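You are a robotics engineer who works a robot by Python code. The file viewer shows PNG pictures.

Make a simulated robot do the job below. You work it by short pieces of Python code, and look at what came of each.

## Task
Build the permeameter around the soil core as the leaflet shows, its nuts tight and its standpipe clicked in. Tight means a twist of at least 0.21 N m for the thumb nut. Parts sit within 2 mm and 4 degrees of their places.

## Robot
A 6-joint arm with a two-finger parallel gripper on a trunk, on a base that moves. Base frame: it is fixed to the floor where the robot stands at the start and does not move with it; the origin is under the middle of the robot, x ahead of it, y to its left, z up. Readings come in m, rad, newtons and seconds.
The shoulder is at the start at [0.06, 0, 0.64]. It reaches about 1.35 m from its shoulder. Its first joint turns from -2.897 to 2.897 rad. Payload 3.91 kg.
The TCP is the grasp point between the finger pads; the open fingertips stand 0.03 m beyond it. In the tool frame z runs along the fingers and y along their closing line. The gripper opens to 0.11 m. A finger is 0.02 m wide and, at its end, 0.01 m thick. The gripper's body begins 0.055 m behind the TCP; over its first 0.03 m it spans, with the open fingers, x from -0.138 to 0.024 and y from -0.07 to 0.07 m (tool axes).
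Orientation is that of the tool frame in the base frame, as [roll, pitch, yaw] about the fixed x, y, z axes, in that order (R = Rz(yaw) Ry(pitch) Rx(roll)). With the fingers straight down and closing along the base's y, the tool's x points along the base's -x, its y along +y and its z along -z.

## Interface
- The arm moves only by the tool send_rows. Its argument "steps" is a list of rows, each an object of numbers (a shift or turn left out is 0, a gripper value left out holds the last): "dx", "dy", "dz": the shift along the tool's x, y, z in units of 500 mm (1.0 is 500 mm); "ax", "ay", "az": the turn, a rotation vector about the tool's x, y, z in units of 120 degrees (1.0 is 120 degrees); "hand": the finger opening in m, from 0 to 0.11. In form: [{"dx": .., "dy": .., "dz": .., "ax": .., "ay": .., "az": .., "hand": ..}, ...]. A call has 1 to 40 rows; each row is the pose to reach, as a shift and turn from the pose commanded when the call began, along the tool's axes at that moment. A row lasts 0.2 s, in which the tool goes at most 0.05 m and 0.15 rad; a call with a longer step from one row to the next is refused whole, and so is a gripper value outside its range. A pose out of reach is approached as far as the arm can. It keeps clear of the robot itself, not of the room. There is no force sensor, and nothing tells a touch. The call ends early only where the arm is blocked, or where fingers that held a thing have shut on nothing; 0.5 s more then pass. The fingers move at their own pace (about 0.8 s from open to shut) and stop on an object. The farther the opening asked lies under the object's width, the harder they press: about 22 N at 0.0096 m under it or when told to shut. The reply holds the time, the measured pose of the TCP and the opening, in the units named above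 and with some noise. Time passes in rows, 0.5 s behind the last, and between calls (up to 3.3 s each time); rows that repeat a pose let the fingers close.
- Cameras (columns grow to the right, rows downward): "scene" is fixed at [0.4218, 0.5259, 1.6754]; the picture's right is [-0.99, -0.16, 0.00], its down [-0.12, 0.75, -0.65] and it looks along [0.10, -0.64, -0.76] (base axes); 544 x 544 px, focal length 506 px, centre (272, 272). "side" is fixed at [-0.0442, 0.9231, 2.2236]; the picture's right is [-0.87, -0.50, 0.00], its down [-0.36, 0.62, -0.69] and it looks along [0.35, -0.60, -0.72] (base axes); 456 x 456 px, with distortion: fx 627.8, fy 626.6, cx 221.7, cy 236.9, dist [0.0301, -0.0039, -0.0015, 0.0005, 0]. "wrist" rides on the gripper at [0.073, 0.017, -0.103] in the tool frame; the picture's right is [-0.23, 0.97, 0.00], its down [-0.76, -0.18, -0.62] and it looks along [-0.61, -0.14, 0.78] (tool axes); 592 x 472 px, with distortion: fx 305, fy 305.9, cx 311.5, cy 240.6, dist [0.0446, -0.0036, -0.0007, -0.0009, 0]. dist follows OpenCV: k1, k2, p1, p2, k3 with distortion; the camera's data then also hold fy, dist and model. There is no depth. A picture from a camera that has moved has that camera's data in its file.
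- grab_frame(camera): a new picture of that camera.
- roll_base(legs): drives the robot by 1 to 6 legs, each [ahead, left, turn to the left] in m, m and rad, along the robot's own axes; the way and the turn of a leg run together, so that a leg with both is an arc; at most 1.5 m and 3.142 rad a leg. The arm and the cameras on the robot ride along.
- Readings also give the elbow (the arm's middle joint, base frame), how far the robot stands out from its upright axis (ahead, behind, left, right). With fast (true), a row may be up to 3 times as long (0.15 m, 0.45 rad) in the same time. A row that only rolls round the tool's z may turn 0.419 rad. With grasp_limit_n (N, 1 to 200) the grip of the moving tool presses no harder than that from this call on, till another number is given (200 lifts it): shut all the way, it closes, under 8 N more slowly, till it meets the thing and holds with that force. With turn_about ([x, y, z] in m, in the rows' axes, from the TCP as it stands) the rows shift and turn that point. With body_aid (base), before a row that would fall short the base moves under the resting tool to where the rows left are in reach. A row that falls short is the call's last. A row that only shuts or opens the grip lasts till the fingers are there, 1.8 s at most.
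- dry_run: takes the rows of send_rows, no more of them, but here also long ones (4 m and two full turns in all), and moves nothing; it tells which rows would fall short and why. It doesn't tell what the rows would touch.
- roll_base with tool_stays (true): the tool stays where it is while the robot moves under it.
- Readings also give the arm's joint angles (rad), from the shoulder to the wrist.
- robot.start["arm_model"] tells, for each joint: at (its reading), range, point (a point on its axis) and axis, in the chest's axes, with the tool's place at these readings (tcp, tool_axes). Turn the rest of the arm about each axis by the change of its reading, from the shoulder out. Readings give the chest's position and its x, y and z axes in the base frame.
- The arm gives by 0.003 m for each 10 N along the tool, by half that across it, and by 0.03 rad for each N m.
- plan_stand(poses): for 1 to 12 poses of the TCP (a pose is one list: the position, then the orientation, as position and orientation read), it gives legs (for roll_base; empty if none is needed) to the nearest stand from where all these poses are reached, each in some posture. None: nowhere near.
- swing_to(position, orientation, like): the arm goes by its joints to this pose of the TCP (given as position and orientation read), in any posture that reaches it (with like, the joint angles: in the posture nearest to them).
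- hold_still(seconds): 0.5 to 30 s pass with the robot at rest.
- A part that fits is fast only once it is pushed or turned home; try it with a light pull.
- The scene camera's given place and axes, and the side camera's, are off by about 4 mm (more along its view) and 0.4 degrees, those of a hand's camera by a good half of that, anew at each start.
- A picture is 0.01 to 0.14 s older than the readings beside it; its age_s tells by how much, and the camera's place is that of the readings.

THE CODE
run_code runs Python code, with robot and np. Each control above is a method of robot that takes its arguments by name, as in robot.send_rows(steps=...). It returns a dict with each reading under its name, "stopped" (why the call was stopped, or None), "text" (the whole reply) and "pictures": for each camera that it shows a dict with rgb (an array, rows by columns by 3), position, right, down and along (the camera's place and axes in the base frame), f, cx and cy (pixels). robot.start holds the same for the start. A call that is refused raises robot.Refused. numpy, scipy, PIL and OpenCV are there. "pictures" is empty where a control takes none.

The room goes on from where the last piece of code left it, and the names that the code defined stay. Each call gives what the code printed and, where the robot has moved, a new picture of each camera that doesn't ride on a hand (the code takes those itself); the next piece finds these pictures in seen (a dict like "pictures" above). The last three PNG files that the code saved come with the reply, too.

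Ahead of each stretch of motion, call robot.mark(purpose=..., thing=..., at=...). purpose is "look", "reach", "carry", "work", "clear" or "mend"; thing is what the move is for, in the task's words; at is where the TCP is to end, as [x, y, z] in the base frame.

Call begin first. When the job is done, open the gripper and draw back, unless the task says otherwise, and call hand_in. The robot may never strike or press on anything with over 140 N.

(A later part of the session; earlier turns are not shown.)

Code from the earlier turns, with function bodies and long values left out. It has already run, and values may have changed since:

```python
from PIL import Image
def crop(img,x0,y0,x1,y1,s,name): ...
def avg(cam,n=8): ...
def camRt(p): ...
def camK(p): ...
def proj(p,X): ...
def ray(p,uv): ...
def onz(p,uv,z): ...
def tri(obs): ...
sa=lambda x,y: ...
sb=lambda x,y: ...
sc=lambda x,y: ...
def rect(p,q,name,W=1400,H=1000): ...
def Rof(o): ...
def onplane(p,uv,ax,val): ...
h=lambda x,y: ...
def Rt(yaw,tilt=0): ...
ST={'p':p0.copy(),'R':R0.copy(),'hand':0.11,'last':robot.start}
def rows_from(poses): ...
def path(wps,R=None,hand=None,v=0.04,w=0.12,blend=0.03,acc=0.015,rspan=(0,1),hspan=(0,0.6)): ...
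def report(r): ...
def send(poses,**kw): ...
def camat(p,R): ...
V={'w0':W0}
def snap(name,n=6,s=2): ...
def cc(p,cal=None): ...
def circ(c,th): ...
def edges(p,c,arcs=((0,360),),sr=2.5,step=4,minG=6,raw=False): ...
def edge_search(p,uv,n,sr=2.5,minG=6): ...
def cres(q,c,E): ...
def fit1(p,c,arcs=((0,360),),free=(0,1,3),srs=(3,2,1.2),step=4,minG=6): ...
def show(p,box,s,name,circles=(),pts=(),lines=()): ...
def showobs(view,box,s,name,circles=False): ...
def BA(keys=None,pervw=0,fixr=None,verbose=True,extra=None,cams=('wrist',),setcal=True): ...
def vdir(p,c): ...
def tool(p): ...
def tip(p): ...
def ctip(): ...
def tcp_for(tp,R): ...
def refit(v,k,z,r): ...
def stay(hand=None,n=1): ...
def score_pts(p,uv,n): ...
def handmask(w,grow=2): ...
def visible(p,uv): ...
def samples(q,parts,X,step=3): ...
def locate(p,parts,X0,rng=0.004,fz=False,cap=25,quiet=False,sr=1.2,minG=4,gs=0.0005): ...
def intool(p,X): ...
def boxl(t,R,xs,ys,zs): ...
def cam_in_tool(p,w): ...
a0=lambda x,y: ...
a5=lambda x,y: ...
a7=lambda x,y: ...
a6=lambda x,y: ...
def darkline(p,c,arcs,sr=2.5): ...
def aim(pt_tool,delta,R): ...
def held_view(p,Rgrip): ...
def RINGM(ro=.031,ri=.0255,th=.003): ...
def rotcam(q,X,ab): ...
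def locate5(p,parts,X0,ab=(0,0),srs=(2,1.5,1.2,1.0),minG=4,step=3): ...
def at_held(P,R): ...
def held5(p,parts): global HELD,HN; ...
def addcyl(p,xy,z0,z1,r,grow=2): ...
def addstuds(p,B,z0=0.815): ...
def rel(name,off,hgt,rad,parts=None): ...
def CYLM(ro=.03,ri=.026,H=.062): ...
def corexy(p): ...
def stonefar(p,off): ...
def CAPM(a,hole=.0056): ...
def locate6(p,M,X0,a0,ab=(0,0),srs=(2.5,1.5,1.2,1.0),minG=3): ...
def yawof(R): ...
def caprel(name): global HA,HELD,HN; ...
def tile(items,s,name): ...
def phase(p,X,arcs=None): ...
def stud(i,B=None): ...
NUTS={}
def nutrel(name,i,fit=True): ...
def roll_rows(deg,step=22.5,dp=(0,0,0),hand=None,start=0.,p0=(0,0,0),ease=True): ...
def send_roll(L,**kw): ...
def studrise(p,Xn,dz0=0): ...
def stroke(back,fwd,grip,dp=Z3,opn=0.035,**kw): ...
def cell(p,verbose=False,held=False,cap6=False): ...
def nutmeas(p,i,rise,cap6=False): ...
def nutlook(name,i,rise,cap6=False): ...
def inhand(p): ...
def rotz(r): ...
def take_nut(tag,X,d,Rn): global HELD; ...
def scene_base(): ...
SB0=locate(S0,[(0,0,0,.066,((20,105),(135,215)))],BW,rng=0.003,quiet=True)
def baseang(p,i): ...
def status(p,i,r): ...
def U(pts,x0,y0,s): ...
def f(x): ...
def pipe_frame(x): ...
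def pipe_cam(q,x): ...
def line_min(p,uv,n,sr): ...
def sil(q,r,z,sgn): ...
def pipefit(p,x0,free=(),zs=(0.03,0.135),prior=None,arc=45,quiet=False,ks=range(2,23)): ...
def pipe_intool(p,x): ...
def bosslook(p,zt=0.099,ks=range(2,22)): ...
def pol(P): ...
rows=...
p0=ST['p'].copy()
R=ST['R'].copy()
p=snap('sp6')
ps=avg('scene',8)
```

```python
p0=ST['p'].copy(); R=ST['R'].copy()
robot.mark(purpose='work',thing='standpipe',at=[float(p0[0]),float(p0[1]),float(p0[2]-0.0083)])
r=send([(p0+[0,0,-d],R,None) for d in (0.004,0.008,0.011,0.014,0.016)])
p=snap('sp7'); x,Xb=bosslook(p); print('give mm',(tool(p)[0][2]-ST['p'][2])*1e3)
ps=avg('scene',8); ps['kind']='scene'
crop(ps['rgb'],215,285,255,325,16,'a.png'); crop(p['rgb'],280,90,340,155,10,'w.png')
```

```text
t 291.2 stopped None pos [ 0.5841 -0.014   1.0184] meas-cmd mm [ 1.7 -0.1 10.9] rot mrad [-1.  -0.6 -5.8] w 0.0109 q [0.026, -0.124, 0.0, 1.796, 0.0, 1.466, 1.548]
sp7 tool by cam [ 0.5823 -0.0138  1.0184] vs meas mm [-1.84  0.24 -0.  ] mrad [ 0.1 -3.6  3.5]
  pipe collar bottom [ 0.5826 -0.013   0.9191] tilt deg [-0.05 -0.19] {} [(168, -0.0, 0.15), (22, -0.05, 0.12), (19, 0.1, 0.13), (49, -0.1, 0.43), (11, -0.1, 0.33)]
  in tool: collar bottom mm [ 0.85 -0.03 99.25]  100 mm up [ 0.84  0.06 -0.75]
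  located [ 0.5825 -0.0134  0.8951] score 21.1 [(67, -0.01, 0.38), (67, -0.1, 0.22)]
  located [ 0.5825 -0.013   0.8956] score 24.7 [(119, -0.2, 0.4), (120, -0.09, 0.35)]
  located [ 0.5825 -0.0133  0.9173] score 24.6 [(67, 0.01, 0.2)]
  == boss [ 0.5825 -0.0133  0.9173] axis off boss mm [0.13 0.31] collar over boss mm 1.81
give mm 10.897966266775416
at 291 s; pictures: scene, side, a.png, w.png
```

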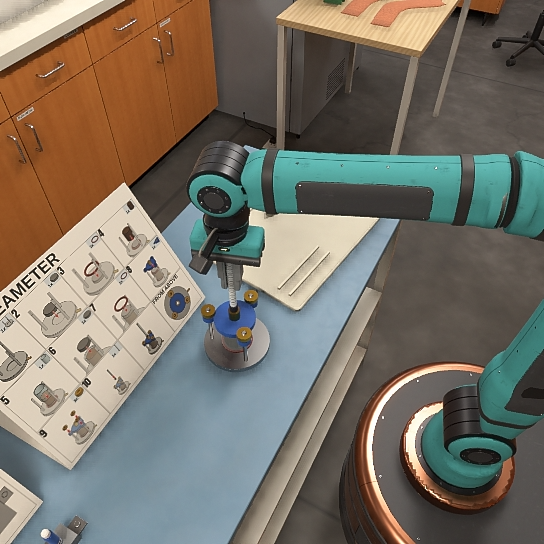

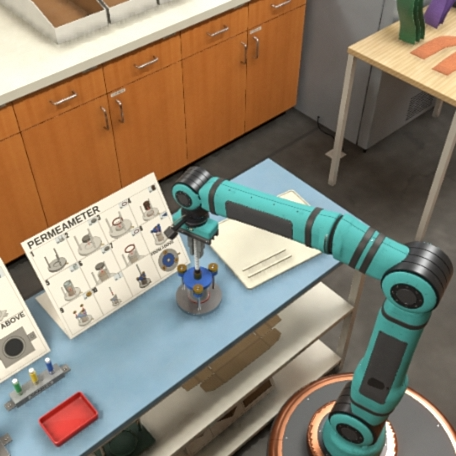

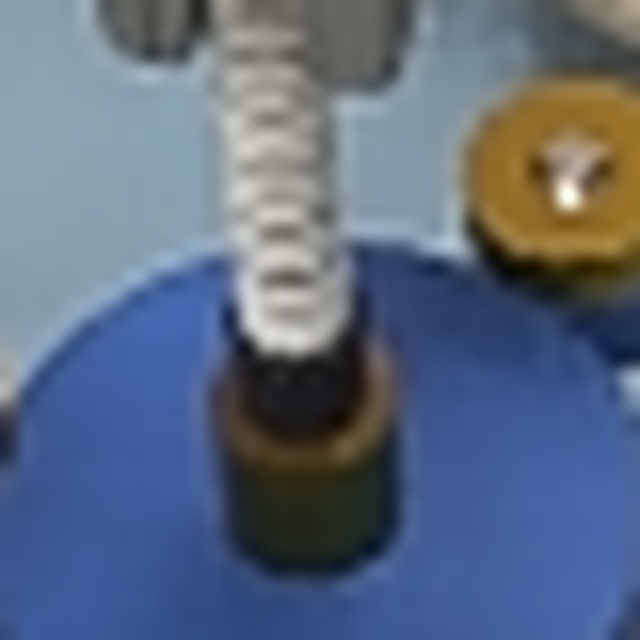

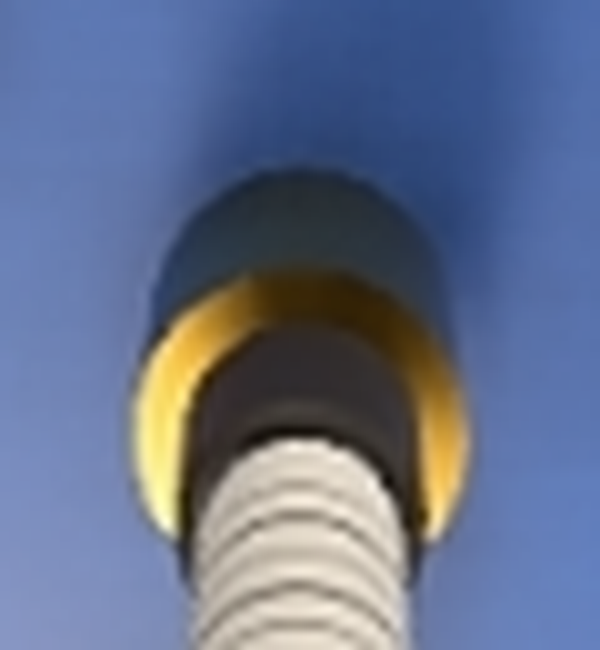

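```python
p0=ST['p'].copy(); R=ST['R'].copy()
robot.mark(purpose='work',thing='standpipe',at=[float(p0[0]),float(p0[1]),1.0245])
r=send([(p0+[0,0,d],R,None) for d in (0.005,0.010)])
p=snap('sp8'); x,Xb=bosslook(p); print('give mm',(tool(p)[0][2]-ST['p'][2])*1e3)
p0=ST['p'].copy()
r=send([(p0+[0,0,d],R,0.001) for d in (0.001,0.003,0.005,0.007)],grasp_limit_n=4)
p=snap('sp9'); zt=tool(p)[0][2]-0.919
print('if it stayed:'); x,Xb=bosslook(p,zt)
print('give mm',(tool(p)[0][2]-ST['p'][2])*1e3)
ps=avg('scene',8); ps['kind']='scene'
crop(ps['rgb'],215,285,255,325,16,'a.png'); crop(p['rgb'],280,90,340,155,10,'w.png')
```

```text
t 291.9 stopped None pos [ 0.5845 -0.014   1.0184] meas-cmd mm [ 2.1 -0.1  0.9] rot mrad [ 1.   1.6 -3.8] w 0.0109 q [0.026, -0.124, 0.0, 1.796, 0.0, 1.47, 1.548]
sp8 tool by cam [ 0.5838 -0.0135  1.0174] vs meas mm [-0.68  0.53 -0.97] mrad [1.8 0.5 1.5]
  pipe collar bottom [ 0.5836 -0.0123  0.9182] tilt deg [0.16 0.17] {} [(168, -0.0, 0.15), (22, -0.09, 0.16), (19, 0.1, 0.12), (51, -0.2, 0.47), (11, -0.2, 0.37)]
  in tool: collar bottom mm [ 0.85 -0.04 99.23]  100 mm up [ 0.85  0.05 -0.77]
  located [ 0.5834 -0.0127  0.8942] score 21.0 [(67, 0.0, 0.38), (68, 0.0, 0.16)]
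  located [ 0.5834 -0.0123  0.8946] score 24.7 [(118, -0.19, 0.38), (120, -0.1, 0.33)]
  located [ 0.5834 -0.0127  0.9164] score 23.3 [(68, -0.0, 0.17)]
  == boss [ 0.5834 -0.0127  0.9164] axis off boss mm [0.14 0.32] collar over boss mm 1.77
give mm -0.06920661028786412
t 293.1 stopped None pos [ 0.5832 -0.0139  1.0239] meas-cmd mm [ 0.8  0.  -0.6] rot mrad [-0.  -1.6 -3.8] w 0.0121 q [0.028, -0.127, 0.0, 1.787, 0.0, 1.477, 1.548]
sp9 tool by cam [ 0.5833 -0.0147  1.023 ] vs meas mm [ 0.07 -0.78 -0.86] mrad [ 1.7 -0.8  1.4]
if it stayed:
  pipe collar bottom [ 0.5835 -0.0134  0.9184] tilt deg [-0.   -0.11] {} [(177, -0.0, 0.13), (22, 0.0, 0.15), (19, 0.11, 0.11), (51, -0.09, 0.41), (24, -0.19, 0.41)]
  in tool: collar bottom mm [  1.12  -0.05 104.61]  100 mm up [ 1.3  -0.    4.61]
  located [ 0.5834 -0.0135  0.8951] score 21.1 [(67, 0.0, 0.35), (66, 0.0, 0.2)]
  located [ 0.5833 -0.0134  0.8949] score 24.6 [(119, -0.1, 0.33), (120, -0.1, 0.37)]
  located [ 0.5833 -0.0135  0.917 ] score 23.6 [(66, -0.0, 0.21)]
  == boss [ 0.5833 -0.0135  0.917 ] axis off boss mm [0.14 0.15] collar over boss mm 1.40
give mm -1.464677335809128
at 293 s; pictures: scene, side, a.png, w.png
```

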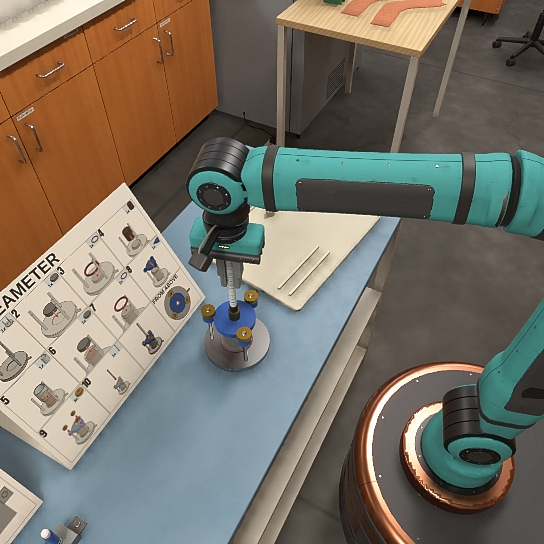

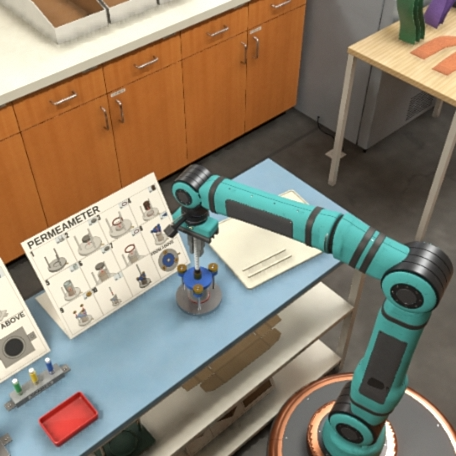

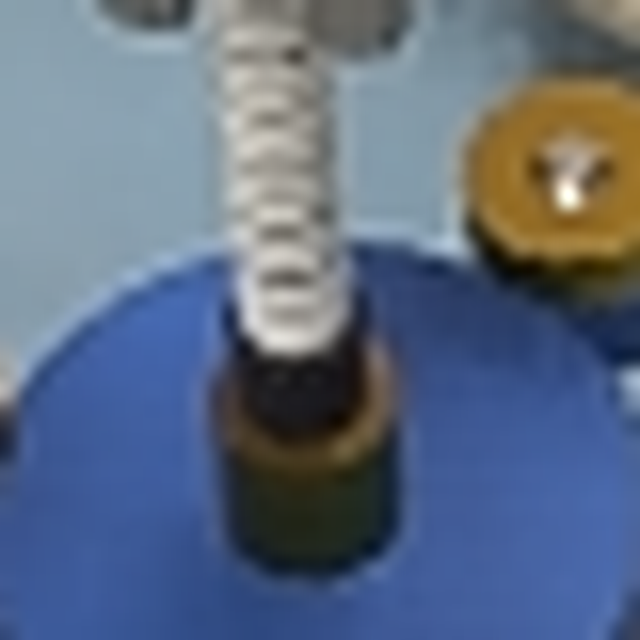

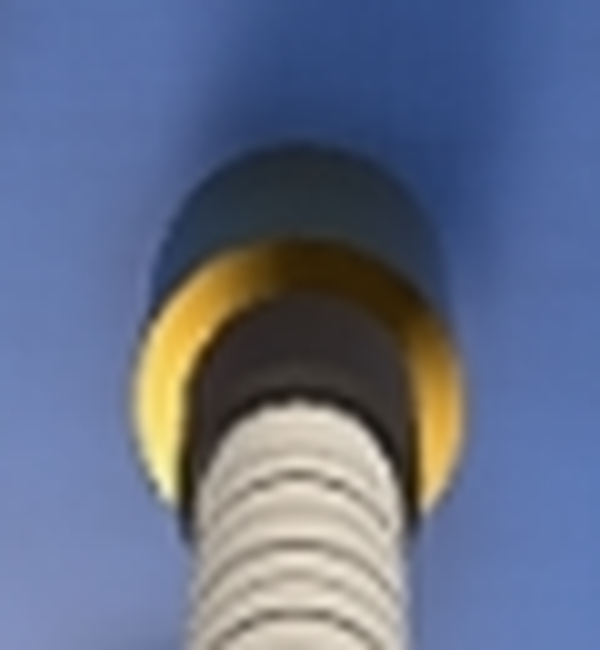

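```python
pk=V['n2t1']; Xc=pk['cap6'][0]; print(Xc, cc(pk)['position'])
uv=proj(cc(pk),Xc+[0,0,0.022])[0]; print(uv)
C=[(Xc[0],Xc[1],Xc[2]+0.022+dz,r_) for dz,r_ in((0,.011),(0,.0053),(-0.001,.0043),(-0.016,.0043))]
q=dict(pk); q['rgb']=255*(pk['rgb']/255)**0.5
show(q,(int(uv[0]-22),int(uv[1]-24),int(uv[0]+22),int(uv[1]+24)),18,'a.png',circles=C)
# leaflet panel 10 location from the scene camera
Lp0=np.array([0.678,-0.118,0.80]); e1=np.array([0.812-0.678,0.28+0.118,0]); e1/=np.linalg.norm(e1); nb=np.array([e1[1],-e1[0],0]); e2=nb*np.sin(np.radians(30))+np.array([0,0,np.cos(np.radians(30))]); nn=np.cross(e1,e2)
t,v=ray(cc(ps),(117,381)); v=v[0]; X10=t+v*((Lp0-t)@nn)/(v@nn); print(X10)
for k in V:
    if V[k].get('kind','wrist')!='wrist': continue
    q=cc(V[k]); d=X10-q['position']
    if d@q['along']>0.6*np.linalg.norm(d):
        u=proj(q,X10)[0]
        if 5<u[0]<587 and 5<u[1]<300: print(k,np.round(u),round(np.linalg.norm(d),3),round(abs(d@nn)/np.linalg.norm(d),2))
```

```text
[ 0.5845 -0.0139  0.8949] [0.5761 0.0104 1.032 ]
[350.9072  78.5676]
[0.7801 0.123  0.8343]
wn [462. 272.] 0.384 0.81
wq [471. 285.] 0.376 0.8
wu [457. 265.] 0.395 0.8
wv [475. 296.] 0.366 0.8
ww [475. 297.] 0.362 0.8
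x1 [466. 284.] 0.375 0.81
x5 [465. 283.] 0.378 0.81
x8 [469. 286.] 0.374 0.81
n9 [485. 270.] 0.322 0.77
nd [455. 287.] 0.325 0.75
ng1 [507. 254.] 0.316 0.78
k72 [544. 277.] 0.349 0.91
at 293 s; pictures: a.png
```

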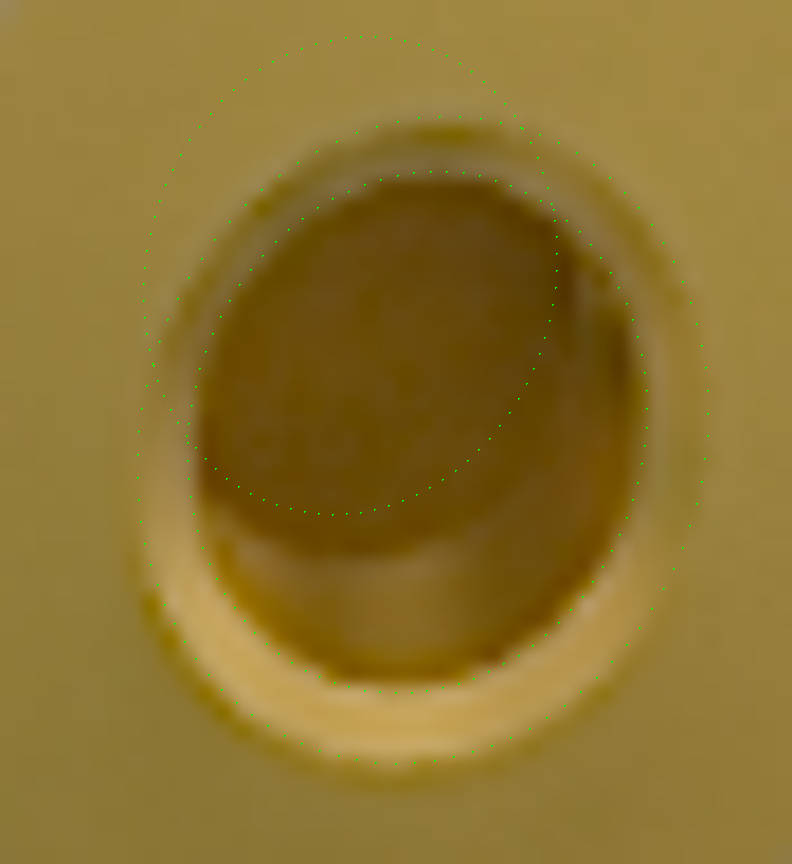

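```python
for k,x0,zs,ks in (('wk',[0.5803,-0.4012,0.824,0,0],(0.03,0.13),range(6,23)),('wl',[0.5809,-0.4004,0.8222,0,0],(0.03,0.08),range(0,12)),('w2',[0.5806,-0.4004,0.8225,0,0],(0.025,0.04),range(0,4)),('sp1',[0.5814,-0.3997,0.8225,0,0],(0.03,0.135),range(2,23))):
    pk=V[k]; xx=pipefit(pk,x0,zs=zs,ks=ks,prior=np.array([0,0,0.003])); pk['xp']=xx
xx=V['w2']['xp']
C=[(xx[0],xx[1],xx[2]+dz,r_) for dz,r_ in((0,.008),(.016,.008),(-0.002,.012),(-0.017,.012))]
show(V['w2'],(10,195,105,270),11,'a.png',circles=C)
xx=V['wl']['xp']
C=[(xx[0],xx[1],xx[2]+dz,r_) for dz,r_ in((0,.008),(.016,.008),(-0.002,.012),(-0.017,.012))]
show(V['wl'],(140,25,240,120),10,'b.png',circles=C)
crop(V['k72']['rgb'],505,235,592,320,11,'c.png')
```

```text
pipe collar bottom [ 0.5803 -0.4012  0.8236] tilt deg [-0.02  0.04] {} [(153, 0.0, 0.1), (22, -0.1, 0.1), (19, 0.1, 0.19), (50, -0.0, 0.27), (49, 0.0, 0.13)]
  pipe collar bottom [ 0.5809 -0.4004  0.8218] tilt deg [-0.  0.] {} [(108, 0.0, 0.11), (21, -0.09, 0.2), (19, 0.11, 0.22), (25, 0.11, 0.28), (25, 0.0, 0.09)]
  pipe collar bottom [ 0.5804 -0.3998  0.8229] tilt deg [ 0.02 -0.03] {} [(35, 0.05, 0.19), (22, 0.11, 0.11), (19, -0.8, 0.24), (4, -0.09, 0.22), (8, -0.03, 0.13)]
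  pipe collar bottom [ 0.5814 -0.3997  0.8227] tilt deg [-0.03 -0.03] {} [(189, 0.0, 0.13), (22, 0.0, 0.09), (19, 0.0, 0.08), (53, -0.0, 0.27), (52, 0.0, 0.28)]
at 293 s; pictures: a.png, b.png, c.png
```

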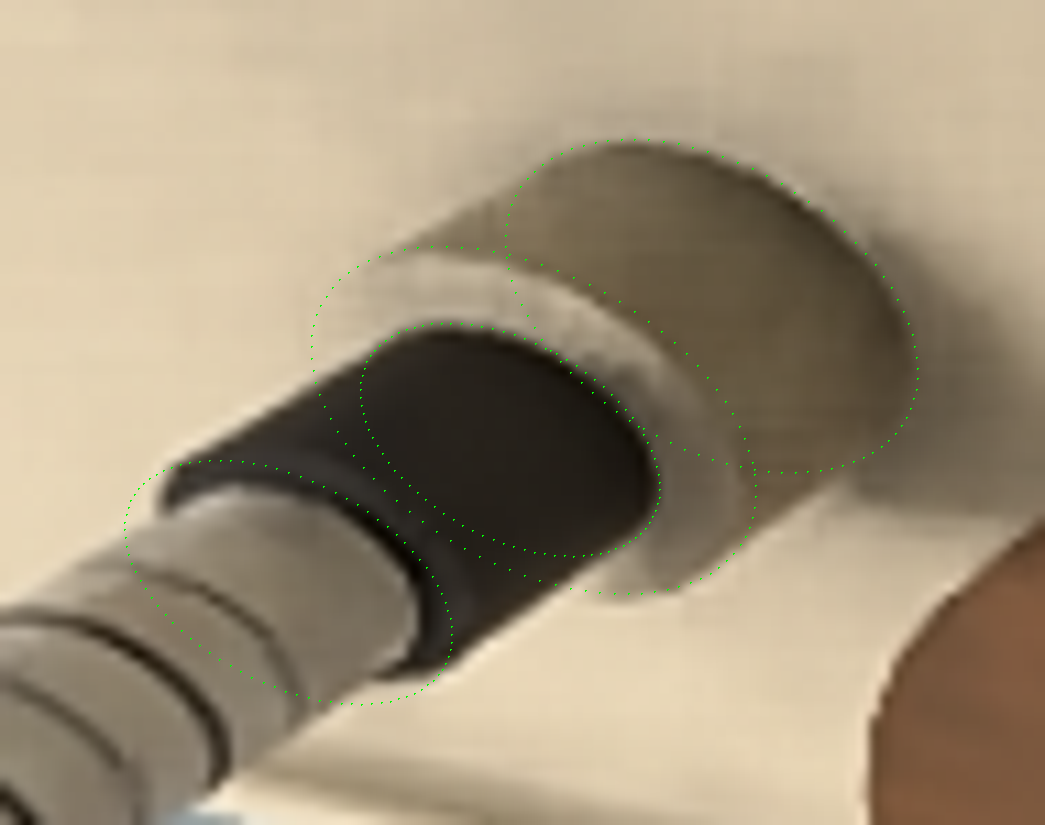

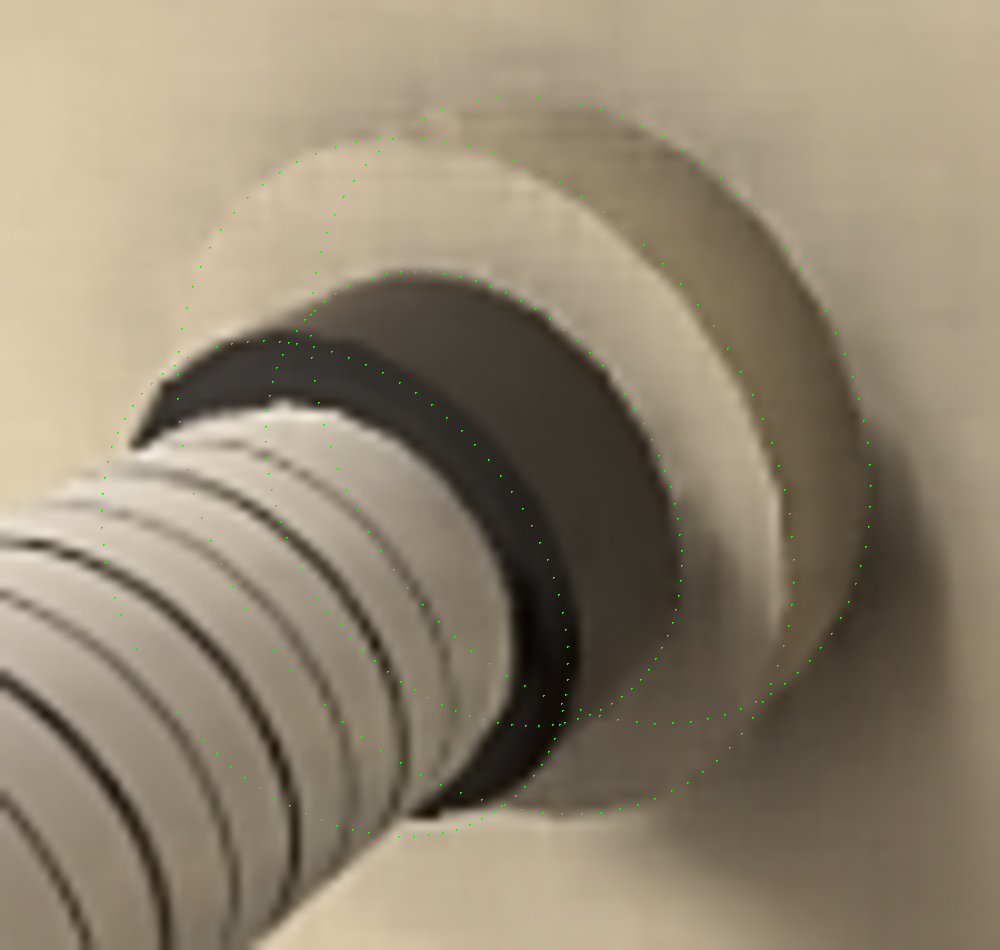

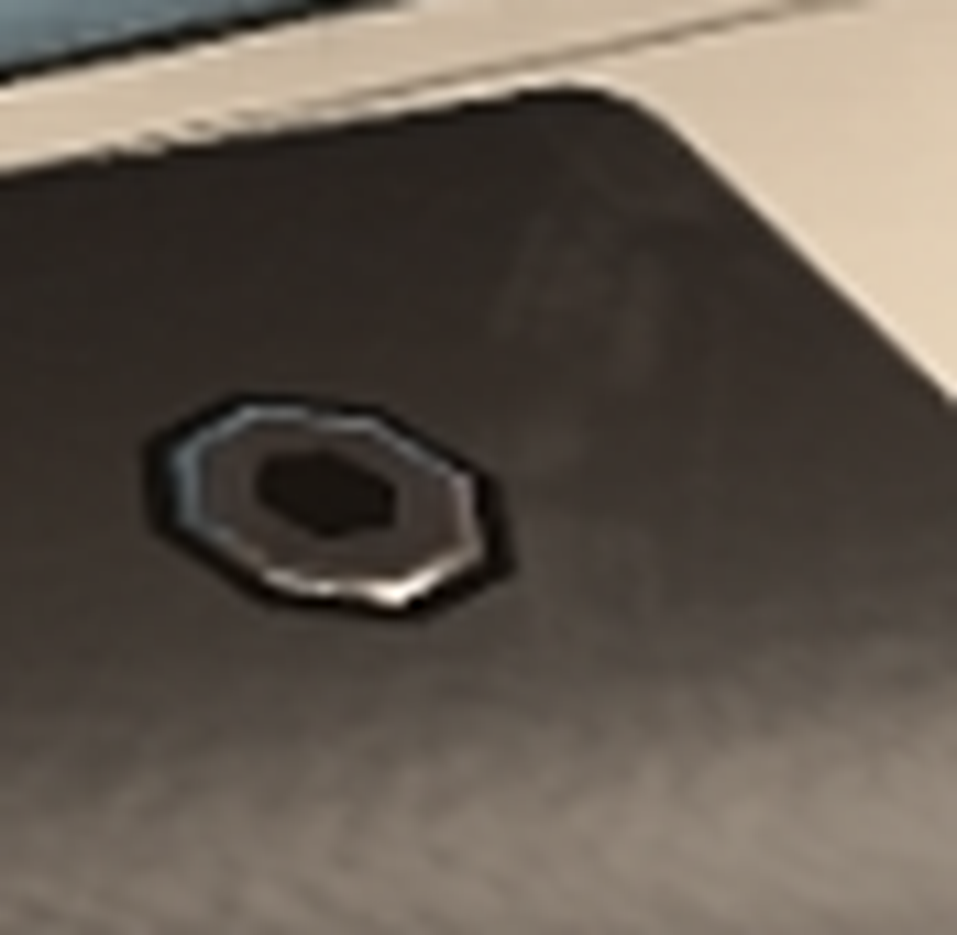

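```python
p0=ST['p'].copy(); E=np.array([0.54,0.075,1.17])
robot.mark(purpose='clear',thing='standpipe',at=[float(v) for v in E])
P=stay(0.06)+path([[p0[0],p0[1],1.15],E],None,None,v=0.035,acc=0.01,blend=0.03)
print([np.round(q[0],3).tolist() for q in P])
r=send(P,grasp_limit_n=200)
p=snap('end1')
ps=avg('scene',8); ps['kind']='scene'; pd=avg('side',8); pd['kind']='side'
crop(ps['rgb'],180,220,300,380,6,'a.png'); crop(pd['rgb'],160,210,240,325,8,'b.png'); crop(p['rgb'],210,70,430,300,4.5,'w.png')
```

```text
[[0.582, -0.014, 1.024], [0.582, -0.014, 1.031], [0.582, -0.014, 1.046], [0.582, -0.014, 1.07], [0.582, -0.014, 1.102], [0.582, -0.012, 1.133], [0.573, 0.007, 1.154], [0.559, 0.035, 1.161], [0.549, 0.056, 1.166], [0.543, 0.069, 1.169], [0.54, 0.075, 1.17]]
t 296.2 stopped None pos [0.5411 0.0759 1.1728] meas-cmd mm [1.1 0.9 2.8] rot mrad [-0.  -3.6 -5.8] w 0.0598 q [-0.155, -0.155, 0.0, 1.541, -0.002, 1.751, 1.731]
end1 tool by cam [0.5407 0.0743 1.1716] vs meas mm [-0.4  -1.64 -1.24] mrad [0.3 2.3 3.9]
at 296 s; pictures: scene, side, a.png, b.png, w.png
```

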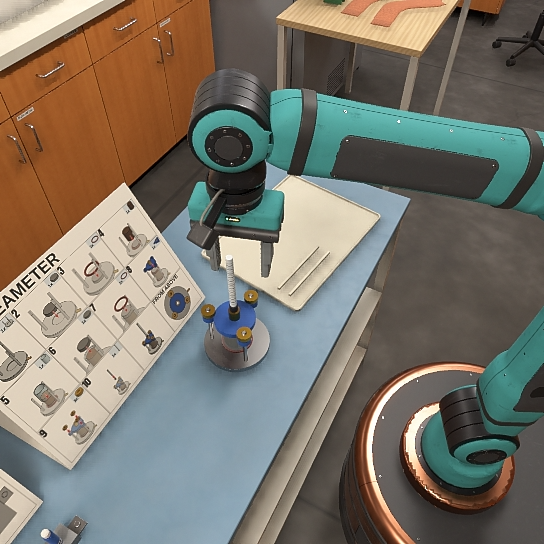

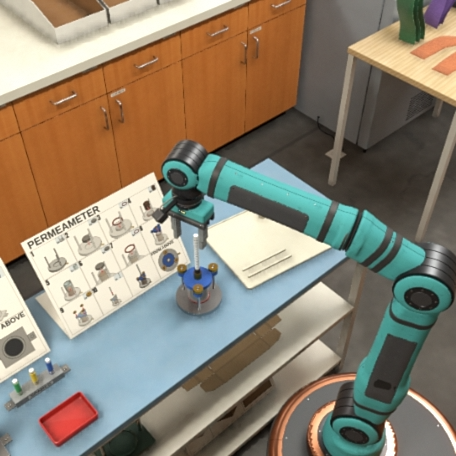

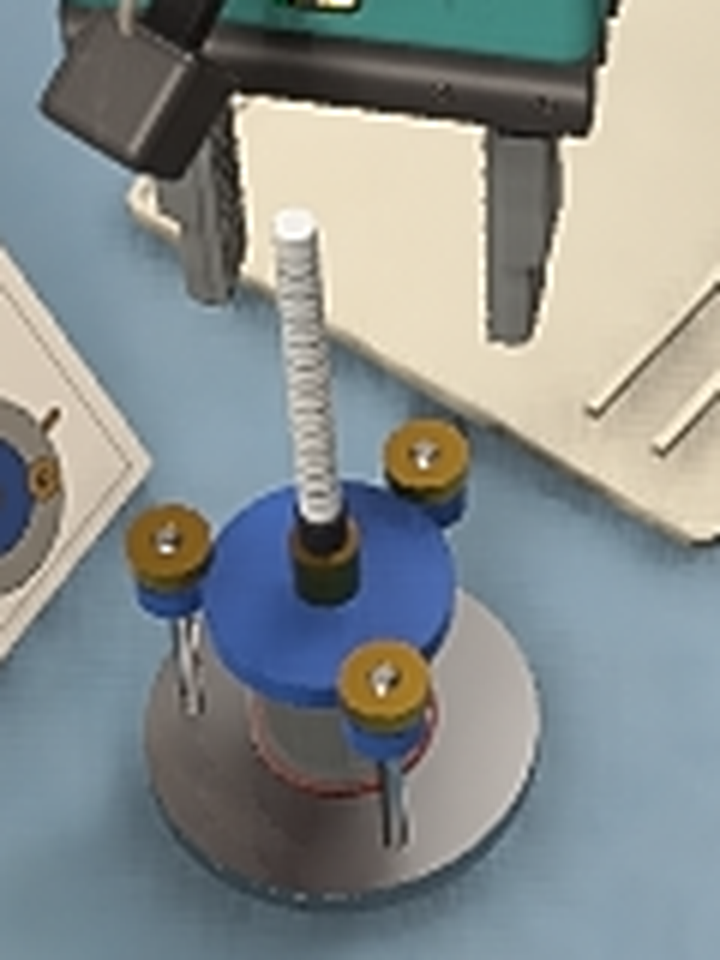

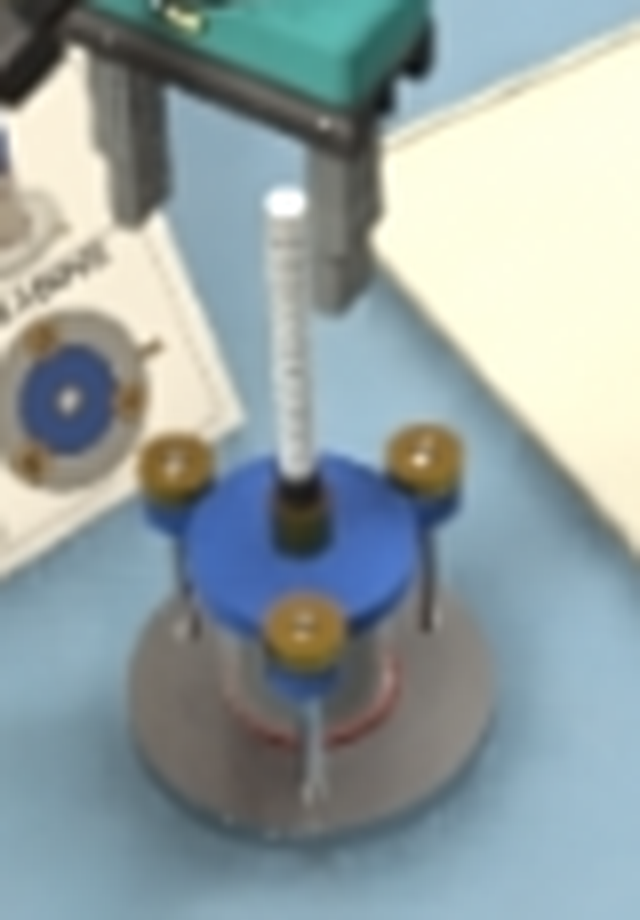

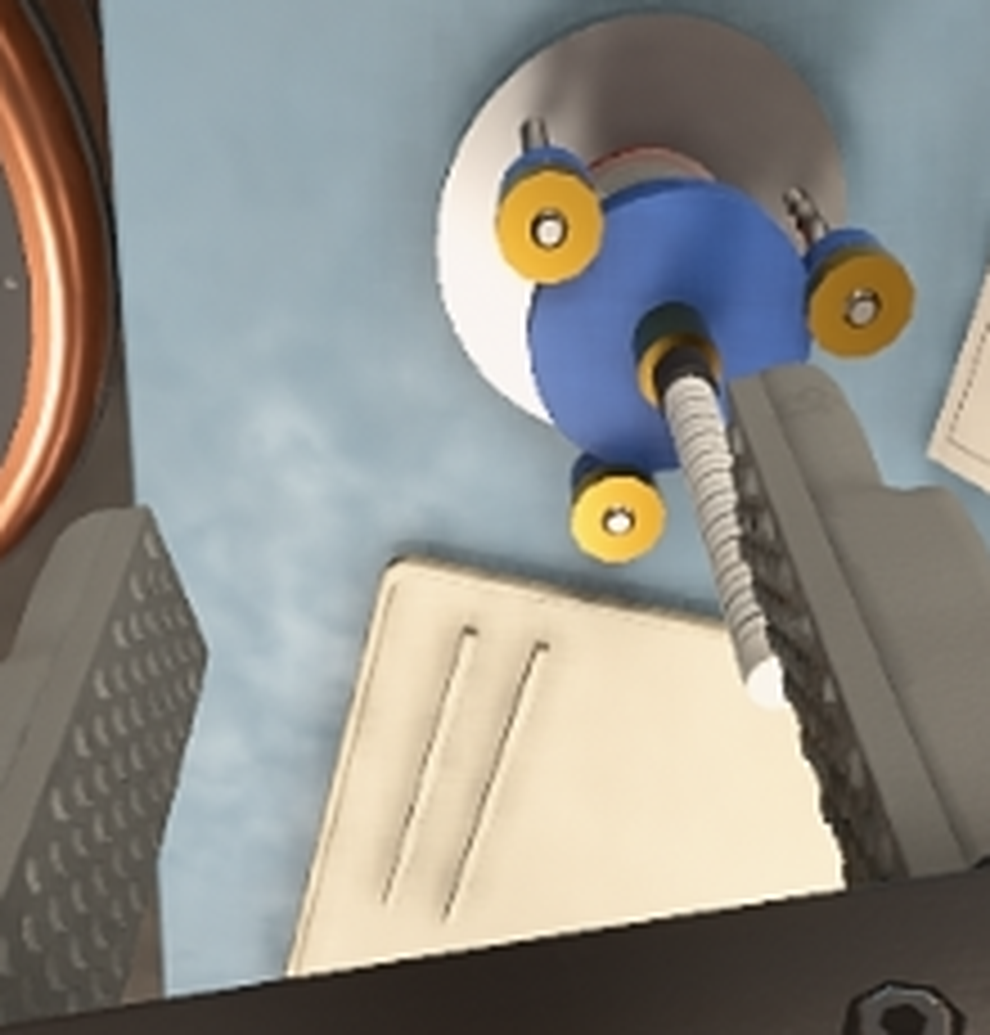

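```python
print(NUTS)
B=cell(p,cap6=True)
Xc=p['cap6'][0]
C=[(Xc[0],Xc[1],Xc[2]+dz,r_) for dz,r_ in((0.022,.011),(0.0232,.008),(0.0232+.1435,.00625))]+[(*stud(i,B)[:2],B[2]+0.0937,0.014) for i in range(3)]
show(p,(300,70,430,240),6,'a.png',circles=C)
print('top by triangulation',tri([(cc(ps),(180+296/6-.5,220+226/6-.5)),(cc(pd),(160+286/8-.5,210+203/8-.5)),(cc(p),(210+773/4.5-.5,70+684/4.5-.5))]),'expected',Xc+[0,0,.1667])
print('scene top px',proj(cc(ps),Xc+[0,0,.1667]),(180+296/6-.5,220+226/6-.5))
try: print(scene_base(),SB0)
except Exception as e: print(e)
Image.fromarray(np.hstack([V['D0']['rgb'],pd['rgb']]).astype(np.uint8)).resize((1368,684),Image.LANCZOS).save('b.png')
```

```text
,  81.6667,  78.8333]],

       [[216.1667, 202.1667, 182.    ],
        [214.5   , 200.6667, 180.8333],
        [212.1667, 197.8333, 178.5   ],
        ...,
        [ 82.1667,  78.    ,  75.1667],
        [ 86.3333,  82.1667,  79.5   ],
        [ 86.6667,  82.    ,  79.5   ]],

       [[215.5   , 200.6667, 181.    ],
        [212.1667, 197.8333, 178.    ],
        [210.8333, 196.8333, 177.1667],
        ...,
        [ 83.5   ,  79.    ,  76.5   ],
        [ 82.3333,  77.3333,  75.    ],
        [ 82.1667,  76.6667,  75.    ]]], shape=(544, 544, 3)), 't': None, 'tcp': None, 'ori': None, 'kind': 'scene', 'g': [[array([[ 0.1049, -0.5459, -0.9682, ...,  1.2556,  0.9481,  0.3831],
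       [ 0.0456, -0.5637, -1.0654, ..., -0.8697, -0.5028,  0.0258],
       [ 0.0456, -0.7262, -1.2671, ..., -0.9986, -0.3244,  0.1828],
       ...,
       [-1.5571, -2.359 , -1.5795, ...,  2.1765, -0.3738, -0.9915],
       [-1.1612, -2.1524, -2.0544, ...,  1.2506,  0.9636, -0.1427],
       [-1.3128, -2.1739, -1.9578, ..., -0.1144, -0.0438, -0.0377]], shape=(544, 544)), array([[-0.0261, -0.0836, -0.0472, ...,  2.2444,  0.6582, -0.1089],
       [ 0.1444,  0.1186, -0.0186, ...,  2.0866,  0.8843,  0.5069],
       [-0.0725, -0.2535, -0.4598, ..., -1.0706, -0.3461,  0.0247],
       ...,
       [ 1.3824,  1.6263,  1.2103, ..., -2.4355, -0.5782,  0.9494],
       [ 1.3629,  1.5939,  1.5963, ..., -1.2696, -2.2704, -1.7706],
       [-0.2722, -0.5262, -0.4185, ..., -0.1508, -1.3268, -1.8052]], shape=(544, 544))], [array([[ 0.0593, -0.3495, -0.6715, ...,  1.1806,  0.6881,  0.1345],
       [ 0.0118, -0.5024, -0.8048, ..., -0.9372, -0.6705, -0.1813],
       [ 0.0321, -0.8187, -1.1567, ..., -0.9073, -0.5041, -0.0799],
       ...,
       [-1.5371, -2.5239, -1.9162, ...,  2.0847, -0.314 , -0.9278],
       [-1.1005, -2.2249, -2.2735, ...,  1.1169,  0.7618, -0.2814],
       [-1.1302, -1.92  , -1.9452, ..., -0.351 , -0.4488, -0.2591]], shape=(544, 544)), array([[-0.0053, -0.0903, -0.1081, ...,  2.0194,  0.4663, -0.2196],
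       [ 0.3915,  0.325 , -0.0629, ...,  1.794 ,  0.6791,  0.297 ],
       [ 0.0514, -0.1712, -0.396 , ..., -1.1556, -0.3881, -0.0368],
       ...,
       [ 1.16  ,  1.261 ,  0.7912, ..., -2.4782, -0.6952,  0.6186],
       [ 0.6834,  1.1432,  1.4192, ..., -1.4909, -2.6861, -2.4468],
       [-0.6164, -0.7132, -0.3744, ..., -0.3489, -1.6388, -2.1778]], shape=(544, 544))], [array([[ 0.1614, -0.2925, -0.7554, ...,  1.5645,  0.9828,  0.1733],
       [ 0.0169, -0.4542, -0.7278, ..., -0.6712, -0.4632, -0.1152],
       [-0.0347, -0.7738, -0.983 , ..., -0.8615, -0.4344, -0.0245],
       ...,
       [-1.4153, -2.2201, -1.4569, ...,  1.811 , -0.5875, -1.0251],
       [-0.9904, -1.8988, -1.6987, ...,  0.9018,  0.8297, -0.199 ],
       [-1.1432, -1.801 , -1.4294, ..., -0.4362, -0.1394, -0.0221]], shape=(544, 544)), array([[ 0.0378, -0.1117, -0.0796, ...,  2.0513,  0.432 , -0.2468],
       [ 0.495 ,  0.3346,  0.0972, ...,  1.8634,  0.5445,  0.1255],
       [ 0.2707,  0.0021, -0.3271, ..., -1.1633, -0.532 , -0.238 ],
       ...,
       [ 0.6774,  0.914 ,  0.6615, ..., -2.6598, -0.7755,  0.7905],
       [ 0.6769,  0.9911,  1.1831, ..., -1.6129, -2.5372, -1.9991],
       [-0.4686, -0.7113, -0.4921, ..., -0.2591, -1.4594, -1.8658]], shape=(544, 544))]], 'spl': [array([[218.8591, 222.5161, 217.8716, ...,  71.3513,  76.8546,  80.4418],
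       [220.3176, 218.896 , 219.5079, ...,  82.6837,  77.3947,  75.3145],
       [218.9787, 223.6831, 217.8557, ...,  79.5501,  77.6706,  82.2483],
       ...,
       [215.0965, 202.5056, 205.8833, ...,  83.8694,  93.8884,  80.925 ],
       [217.1683, 219.5353, 213.6901, ...,  77.3229,  88.8789,  89.0622],
       [218.3389, 206.1363, 212.1163, ...,  87.1847,  78.4974,  78.8755]], shape=(544, 544)), array([[206.4836, 209.5754, 206.1752, ...,  64.8834,  70.4404,  71.9765],
       [207.8029, 205.3089, 207.0408, ...,  74.054 ,  69.599 ,  67.3071],
       [206.3885, 213.0214, 204.2485, ...,  71.7017,  70.9346,  72.9096],
       ...,
       [202.5641, 189.1431, 191.7737, ...,  79.7857,  89.2979,  77.7798],
       [202.8632, 206.1961, 198.8066, ...,  72.9882,  85.6092,  83.7872],
       [202.8021, 191.4345, 198.7329, ...,  82.8821,  72.6593,  72.8744]], shape=(544, 544)), array([[187.52  , 191.6665, 188.0908, ...,  59.2158,  66.3982,  67.1718],
       [189.436 , 187.2151, 188.1501, ...,  69.0749,  64.9875,  63.0146],
       [188.7674, 193.4104, 187.5277, ...,  67.3892,  65.5361,  68.3278],
       ...,
       [182.4465, 169.5261, 173.0159, ...,  78.6015,  86.0921,  75.1883],
       [182.106 , 186.3826, 179.3444, ...,  69.1122,  83.1374,  80.8643],
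       [183.8614, 171.4799, 178.7284, ...,  80.904 ,  70.0856,  72.4907]], shape=(544, 544))], 'dbg': [array([[203.5739, 344.7696],
       [203.892 , 346.2041],
       [204.4932, 347.5655],
       [204.5079, 349.0864],
       [204.3488, 350.7426],
       [204.8584, 352.2027],
       [206.6975, 352.9802],
       [207.3567, 354.3227],
       [207.9435, 355.7545],
       [208.8686, 356.9876],
       [209.726 , 358.3096],
       [210.8185, 359.4577],
       [212.1196, 360.4033],
       [213.2903, 361.5137],
       [214.3086, 362.8985],
       [215.4371, 364.2505],
       [217.5963, 363.9018],
       [219.069 , 364.6718],
       [220.5159, 365.5558],
       [221.6487, 367.4068],
       [223.7265, 366.744 ],
       [225.3421, 367.4172],
       [227.1337, 367.4291],
       [228.7734, 368.2422],
       [230.5393, 368.4843],
       [232.3491, 368.2447],
       [234.1246, 368.4203],
       [235.9464, 369.6129],
       [237.7257, 368.623 ],
       [255.076 , 362.9559],
       [256.4606, 361.9289],
       [257.8982, 361.0053],
       [259.1493, 359.8658],
       [260.3244, 358.6788],
       [261.4929, 357.5179],
       [262.6626, 356.3757],
       [263.6825, 355.1216],
       [264.6222, 353.8286],
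       [265.4795, 352.5007],
       [266.3407, 351.1889],
       [266.9391, 349.7564],
       [267.4451, 348.3119],
       [267.8584, 346.86  ],
       [268.4695, 345.4808],
       [268.5057, 343.9722],
       [268.7428, 342.5332],
       [269.4889, 341.1349],
       [269.4486, 339.6587],
       [269.4173, 338.1955],
       [269.296 , 336.7424],
       [268.987 , 335.3208],
       [268.4954, 333.9526],
       [268.4017, 332.4818],
       [267.6507, 331.2128],
       [267.1954, 329.8424],
       [266.5659, 328.5388]])], 'Es': [array([[203.5739, 344.7696],
       [203.892 , 346.2041],
       [204.4932, 347.5655],
       [204.5079, 349.0864],
       [204.3488, 350.7426],
       [204.8584, 352.2027],
       [206.6975, 352.9802],
       [207.3567, 354.3227],
       [207.9435, 355.7545],
       [208.8686, 356.9876],
       [209.726 , 358.3096],
       [210.8185, 359.4577],
       [212.1196, 360.4033],
       [213.2903, 361.5137],
       [214.3086, 362.8985],
       [215.4371, 364.2505],
       [217.5963, 363.9018],
       [219.069 , 364.6718],
       [220.5159, 365.5558],
       [221.6487, 367.4068],
       [223.7265, 366.744 ],
       [225.3421, 367.4172],
       [227.1337, 367.4291],
       [228.7734, 368.2422],
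       [230.5393, 368.4843],
       [232.3491, 368.2447],
       [234.1246, 368.4203],
       [235.9464, 369.6129],
       [237.7257, 368.623 ],
       [255.076 , 362.9559],
       [256.4606, 361.9289],
       [257.8982, 361.0053],
       [259.1493, 359.8658],
       [260.3244, 358.6788],
       [261.4929, 357.5179],
       [262.6626, 356.3757],
       [263.6825, 355.1216],
       [264.6222, 353.8286],
       [265.4795, 352.5007],
       [266.3407, 351.1889],
       [266.9391, 349.7564],
       [267.4451, 348.3119],
       [267.8584, 346.86  ],
       [268.4695, 345.4808],
       [268.5057, 343.9722],
       [268.7428, 342.5332],
       [269.4889, 341.1349],
       [269.4486, 339.6587],
       [269.4173, 338.1955],
       [269.296 , 336.7424],
       [268.987 , 335.3208],
       [268.4954, 333.9526],
       [268.4017, 332.4818],
       [267.6507, 331.2128],
       [267.1954, 329.8424],
       [266.5659, 328.5388]])]}) [ 0.5834 -0.0145  0.8152]
at 296 s; pictures: a.png, b.png
```

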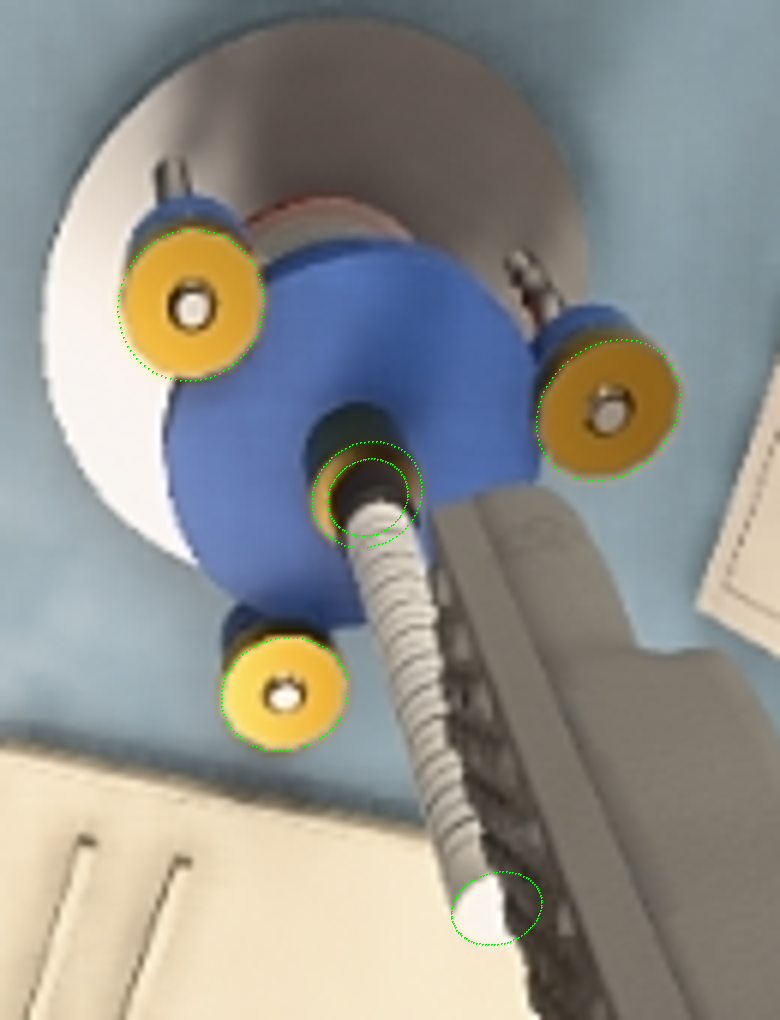

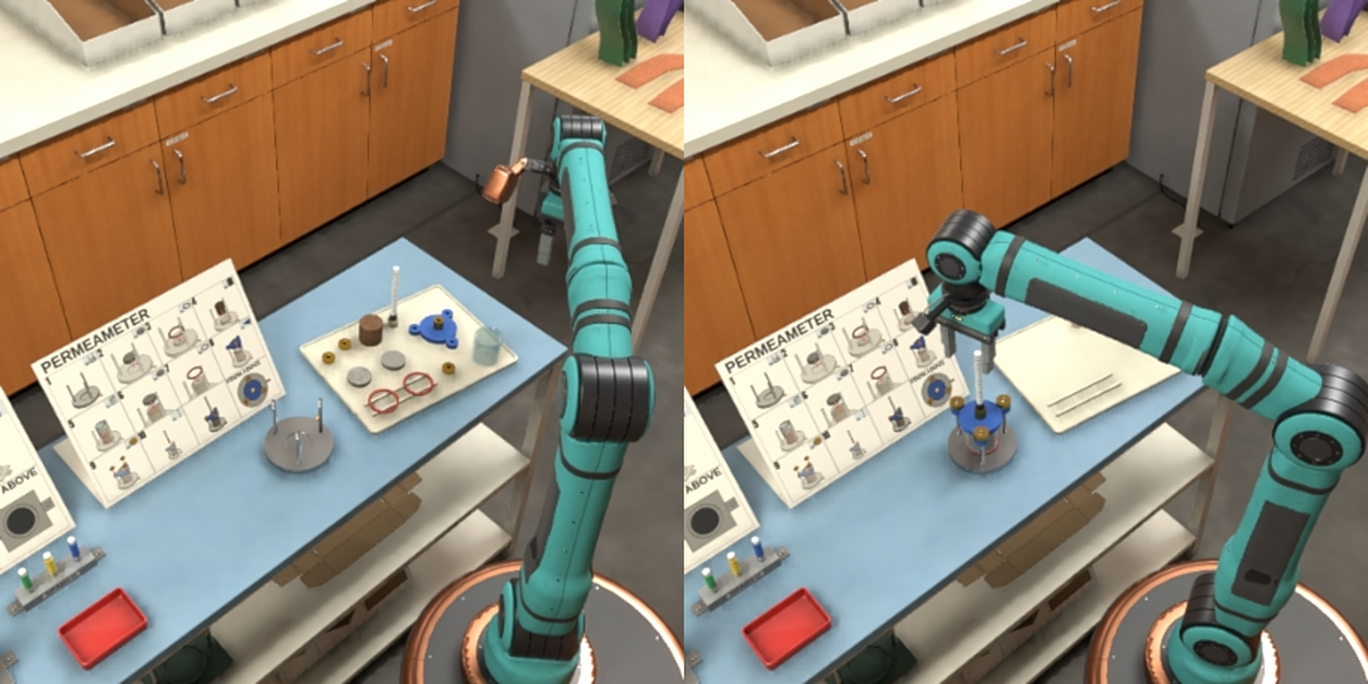

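```python
B=cell(p,cap6=True); Xc=p['cap6'][0]
print('top',tri([(cc(ps),(180+296/6-.5,220+226/6-.5)),(cc(pd),(160+286/8-.5,210+203/8-.5)),(cc(p),(210+773/4.5-.5,70+684/4.5-.5))]),'expected',Xc+[0,0,.1667])
print('base now',scene_base()[0],'before',SB0)
```

```text
pose6 [ 0.5824 -0.0133  0.8955] tilt deg [ 0.64 -0.18] angle 2.85 rms 0.33 160
  cap off [ 0.52  0.15 79.31]
  base [ 0.5819 -0.0135  0.8162] by plate
top (array([ 0.5818, -0.0112,  1.0651]), [np.float64(0.9), np.float64(0.3), np.float64(0.6)]) expected [ 0.5824 -0.0133  1.0622]
base now [ 0.584  -0.0133  0.8154] before [ 0.5834 -0.0145  0.8152]
at 296 s; pictures: none, as the robot has not moved
```

Request:
hand_in()

```text
Handed in.
```

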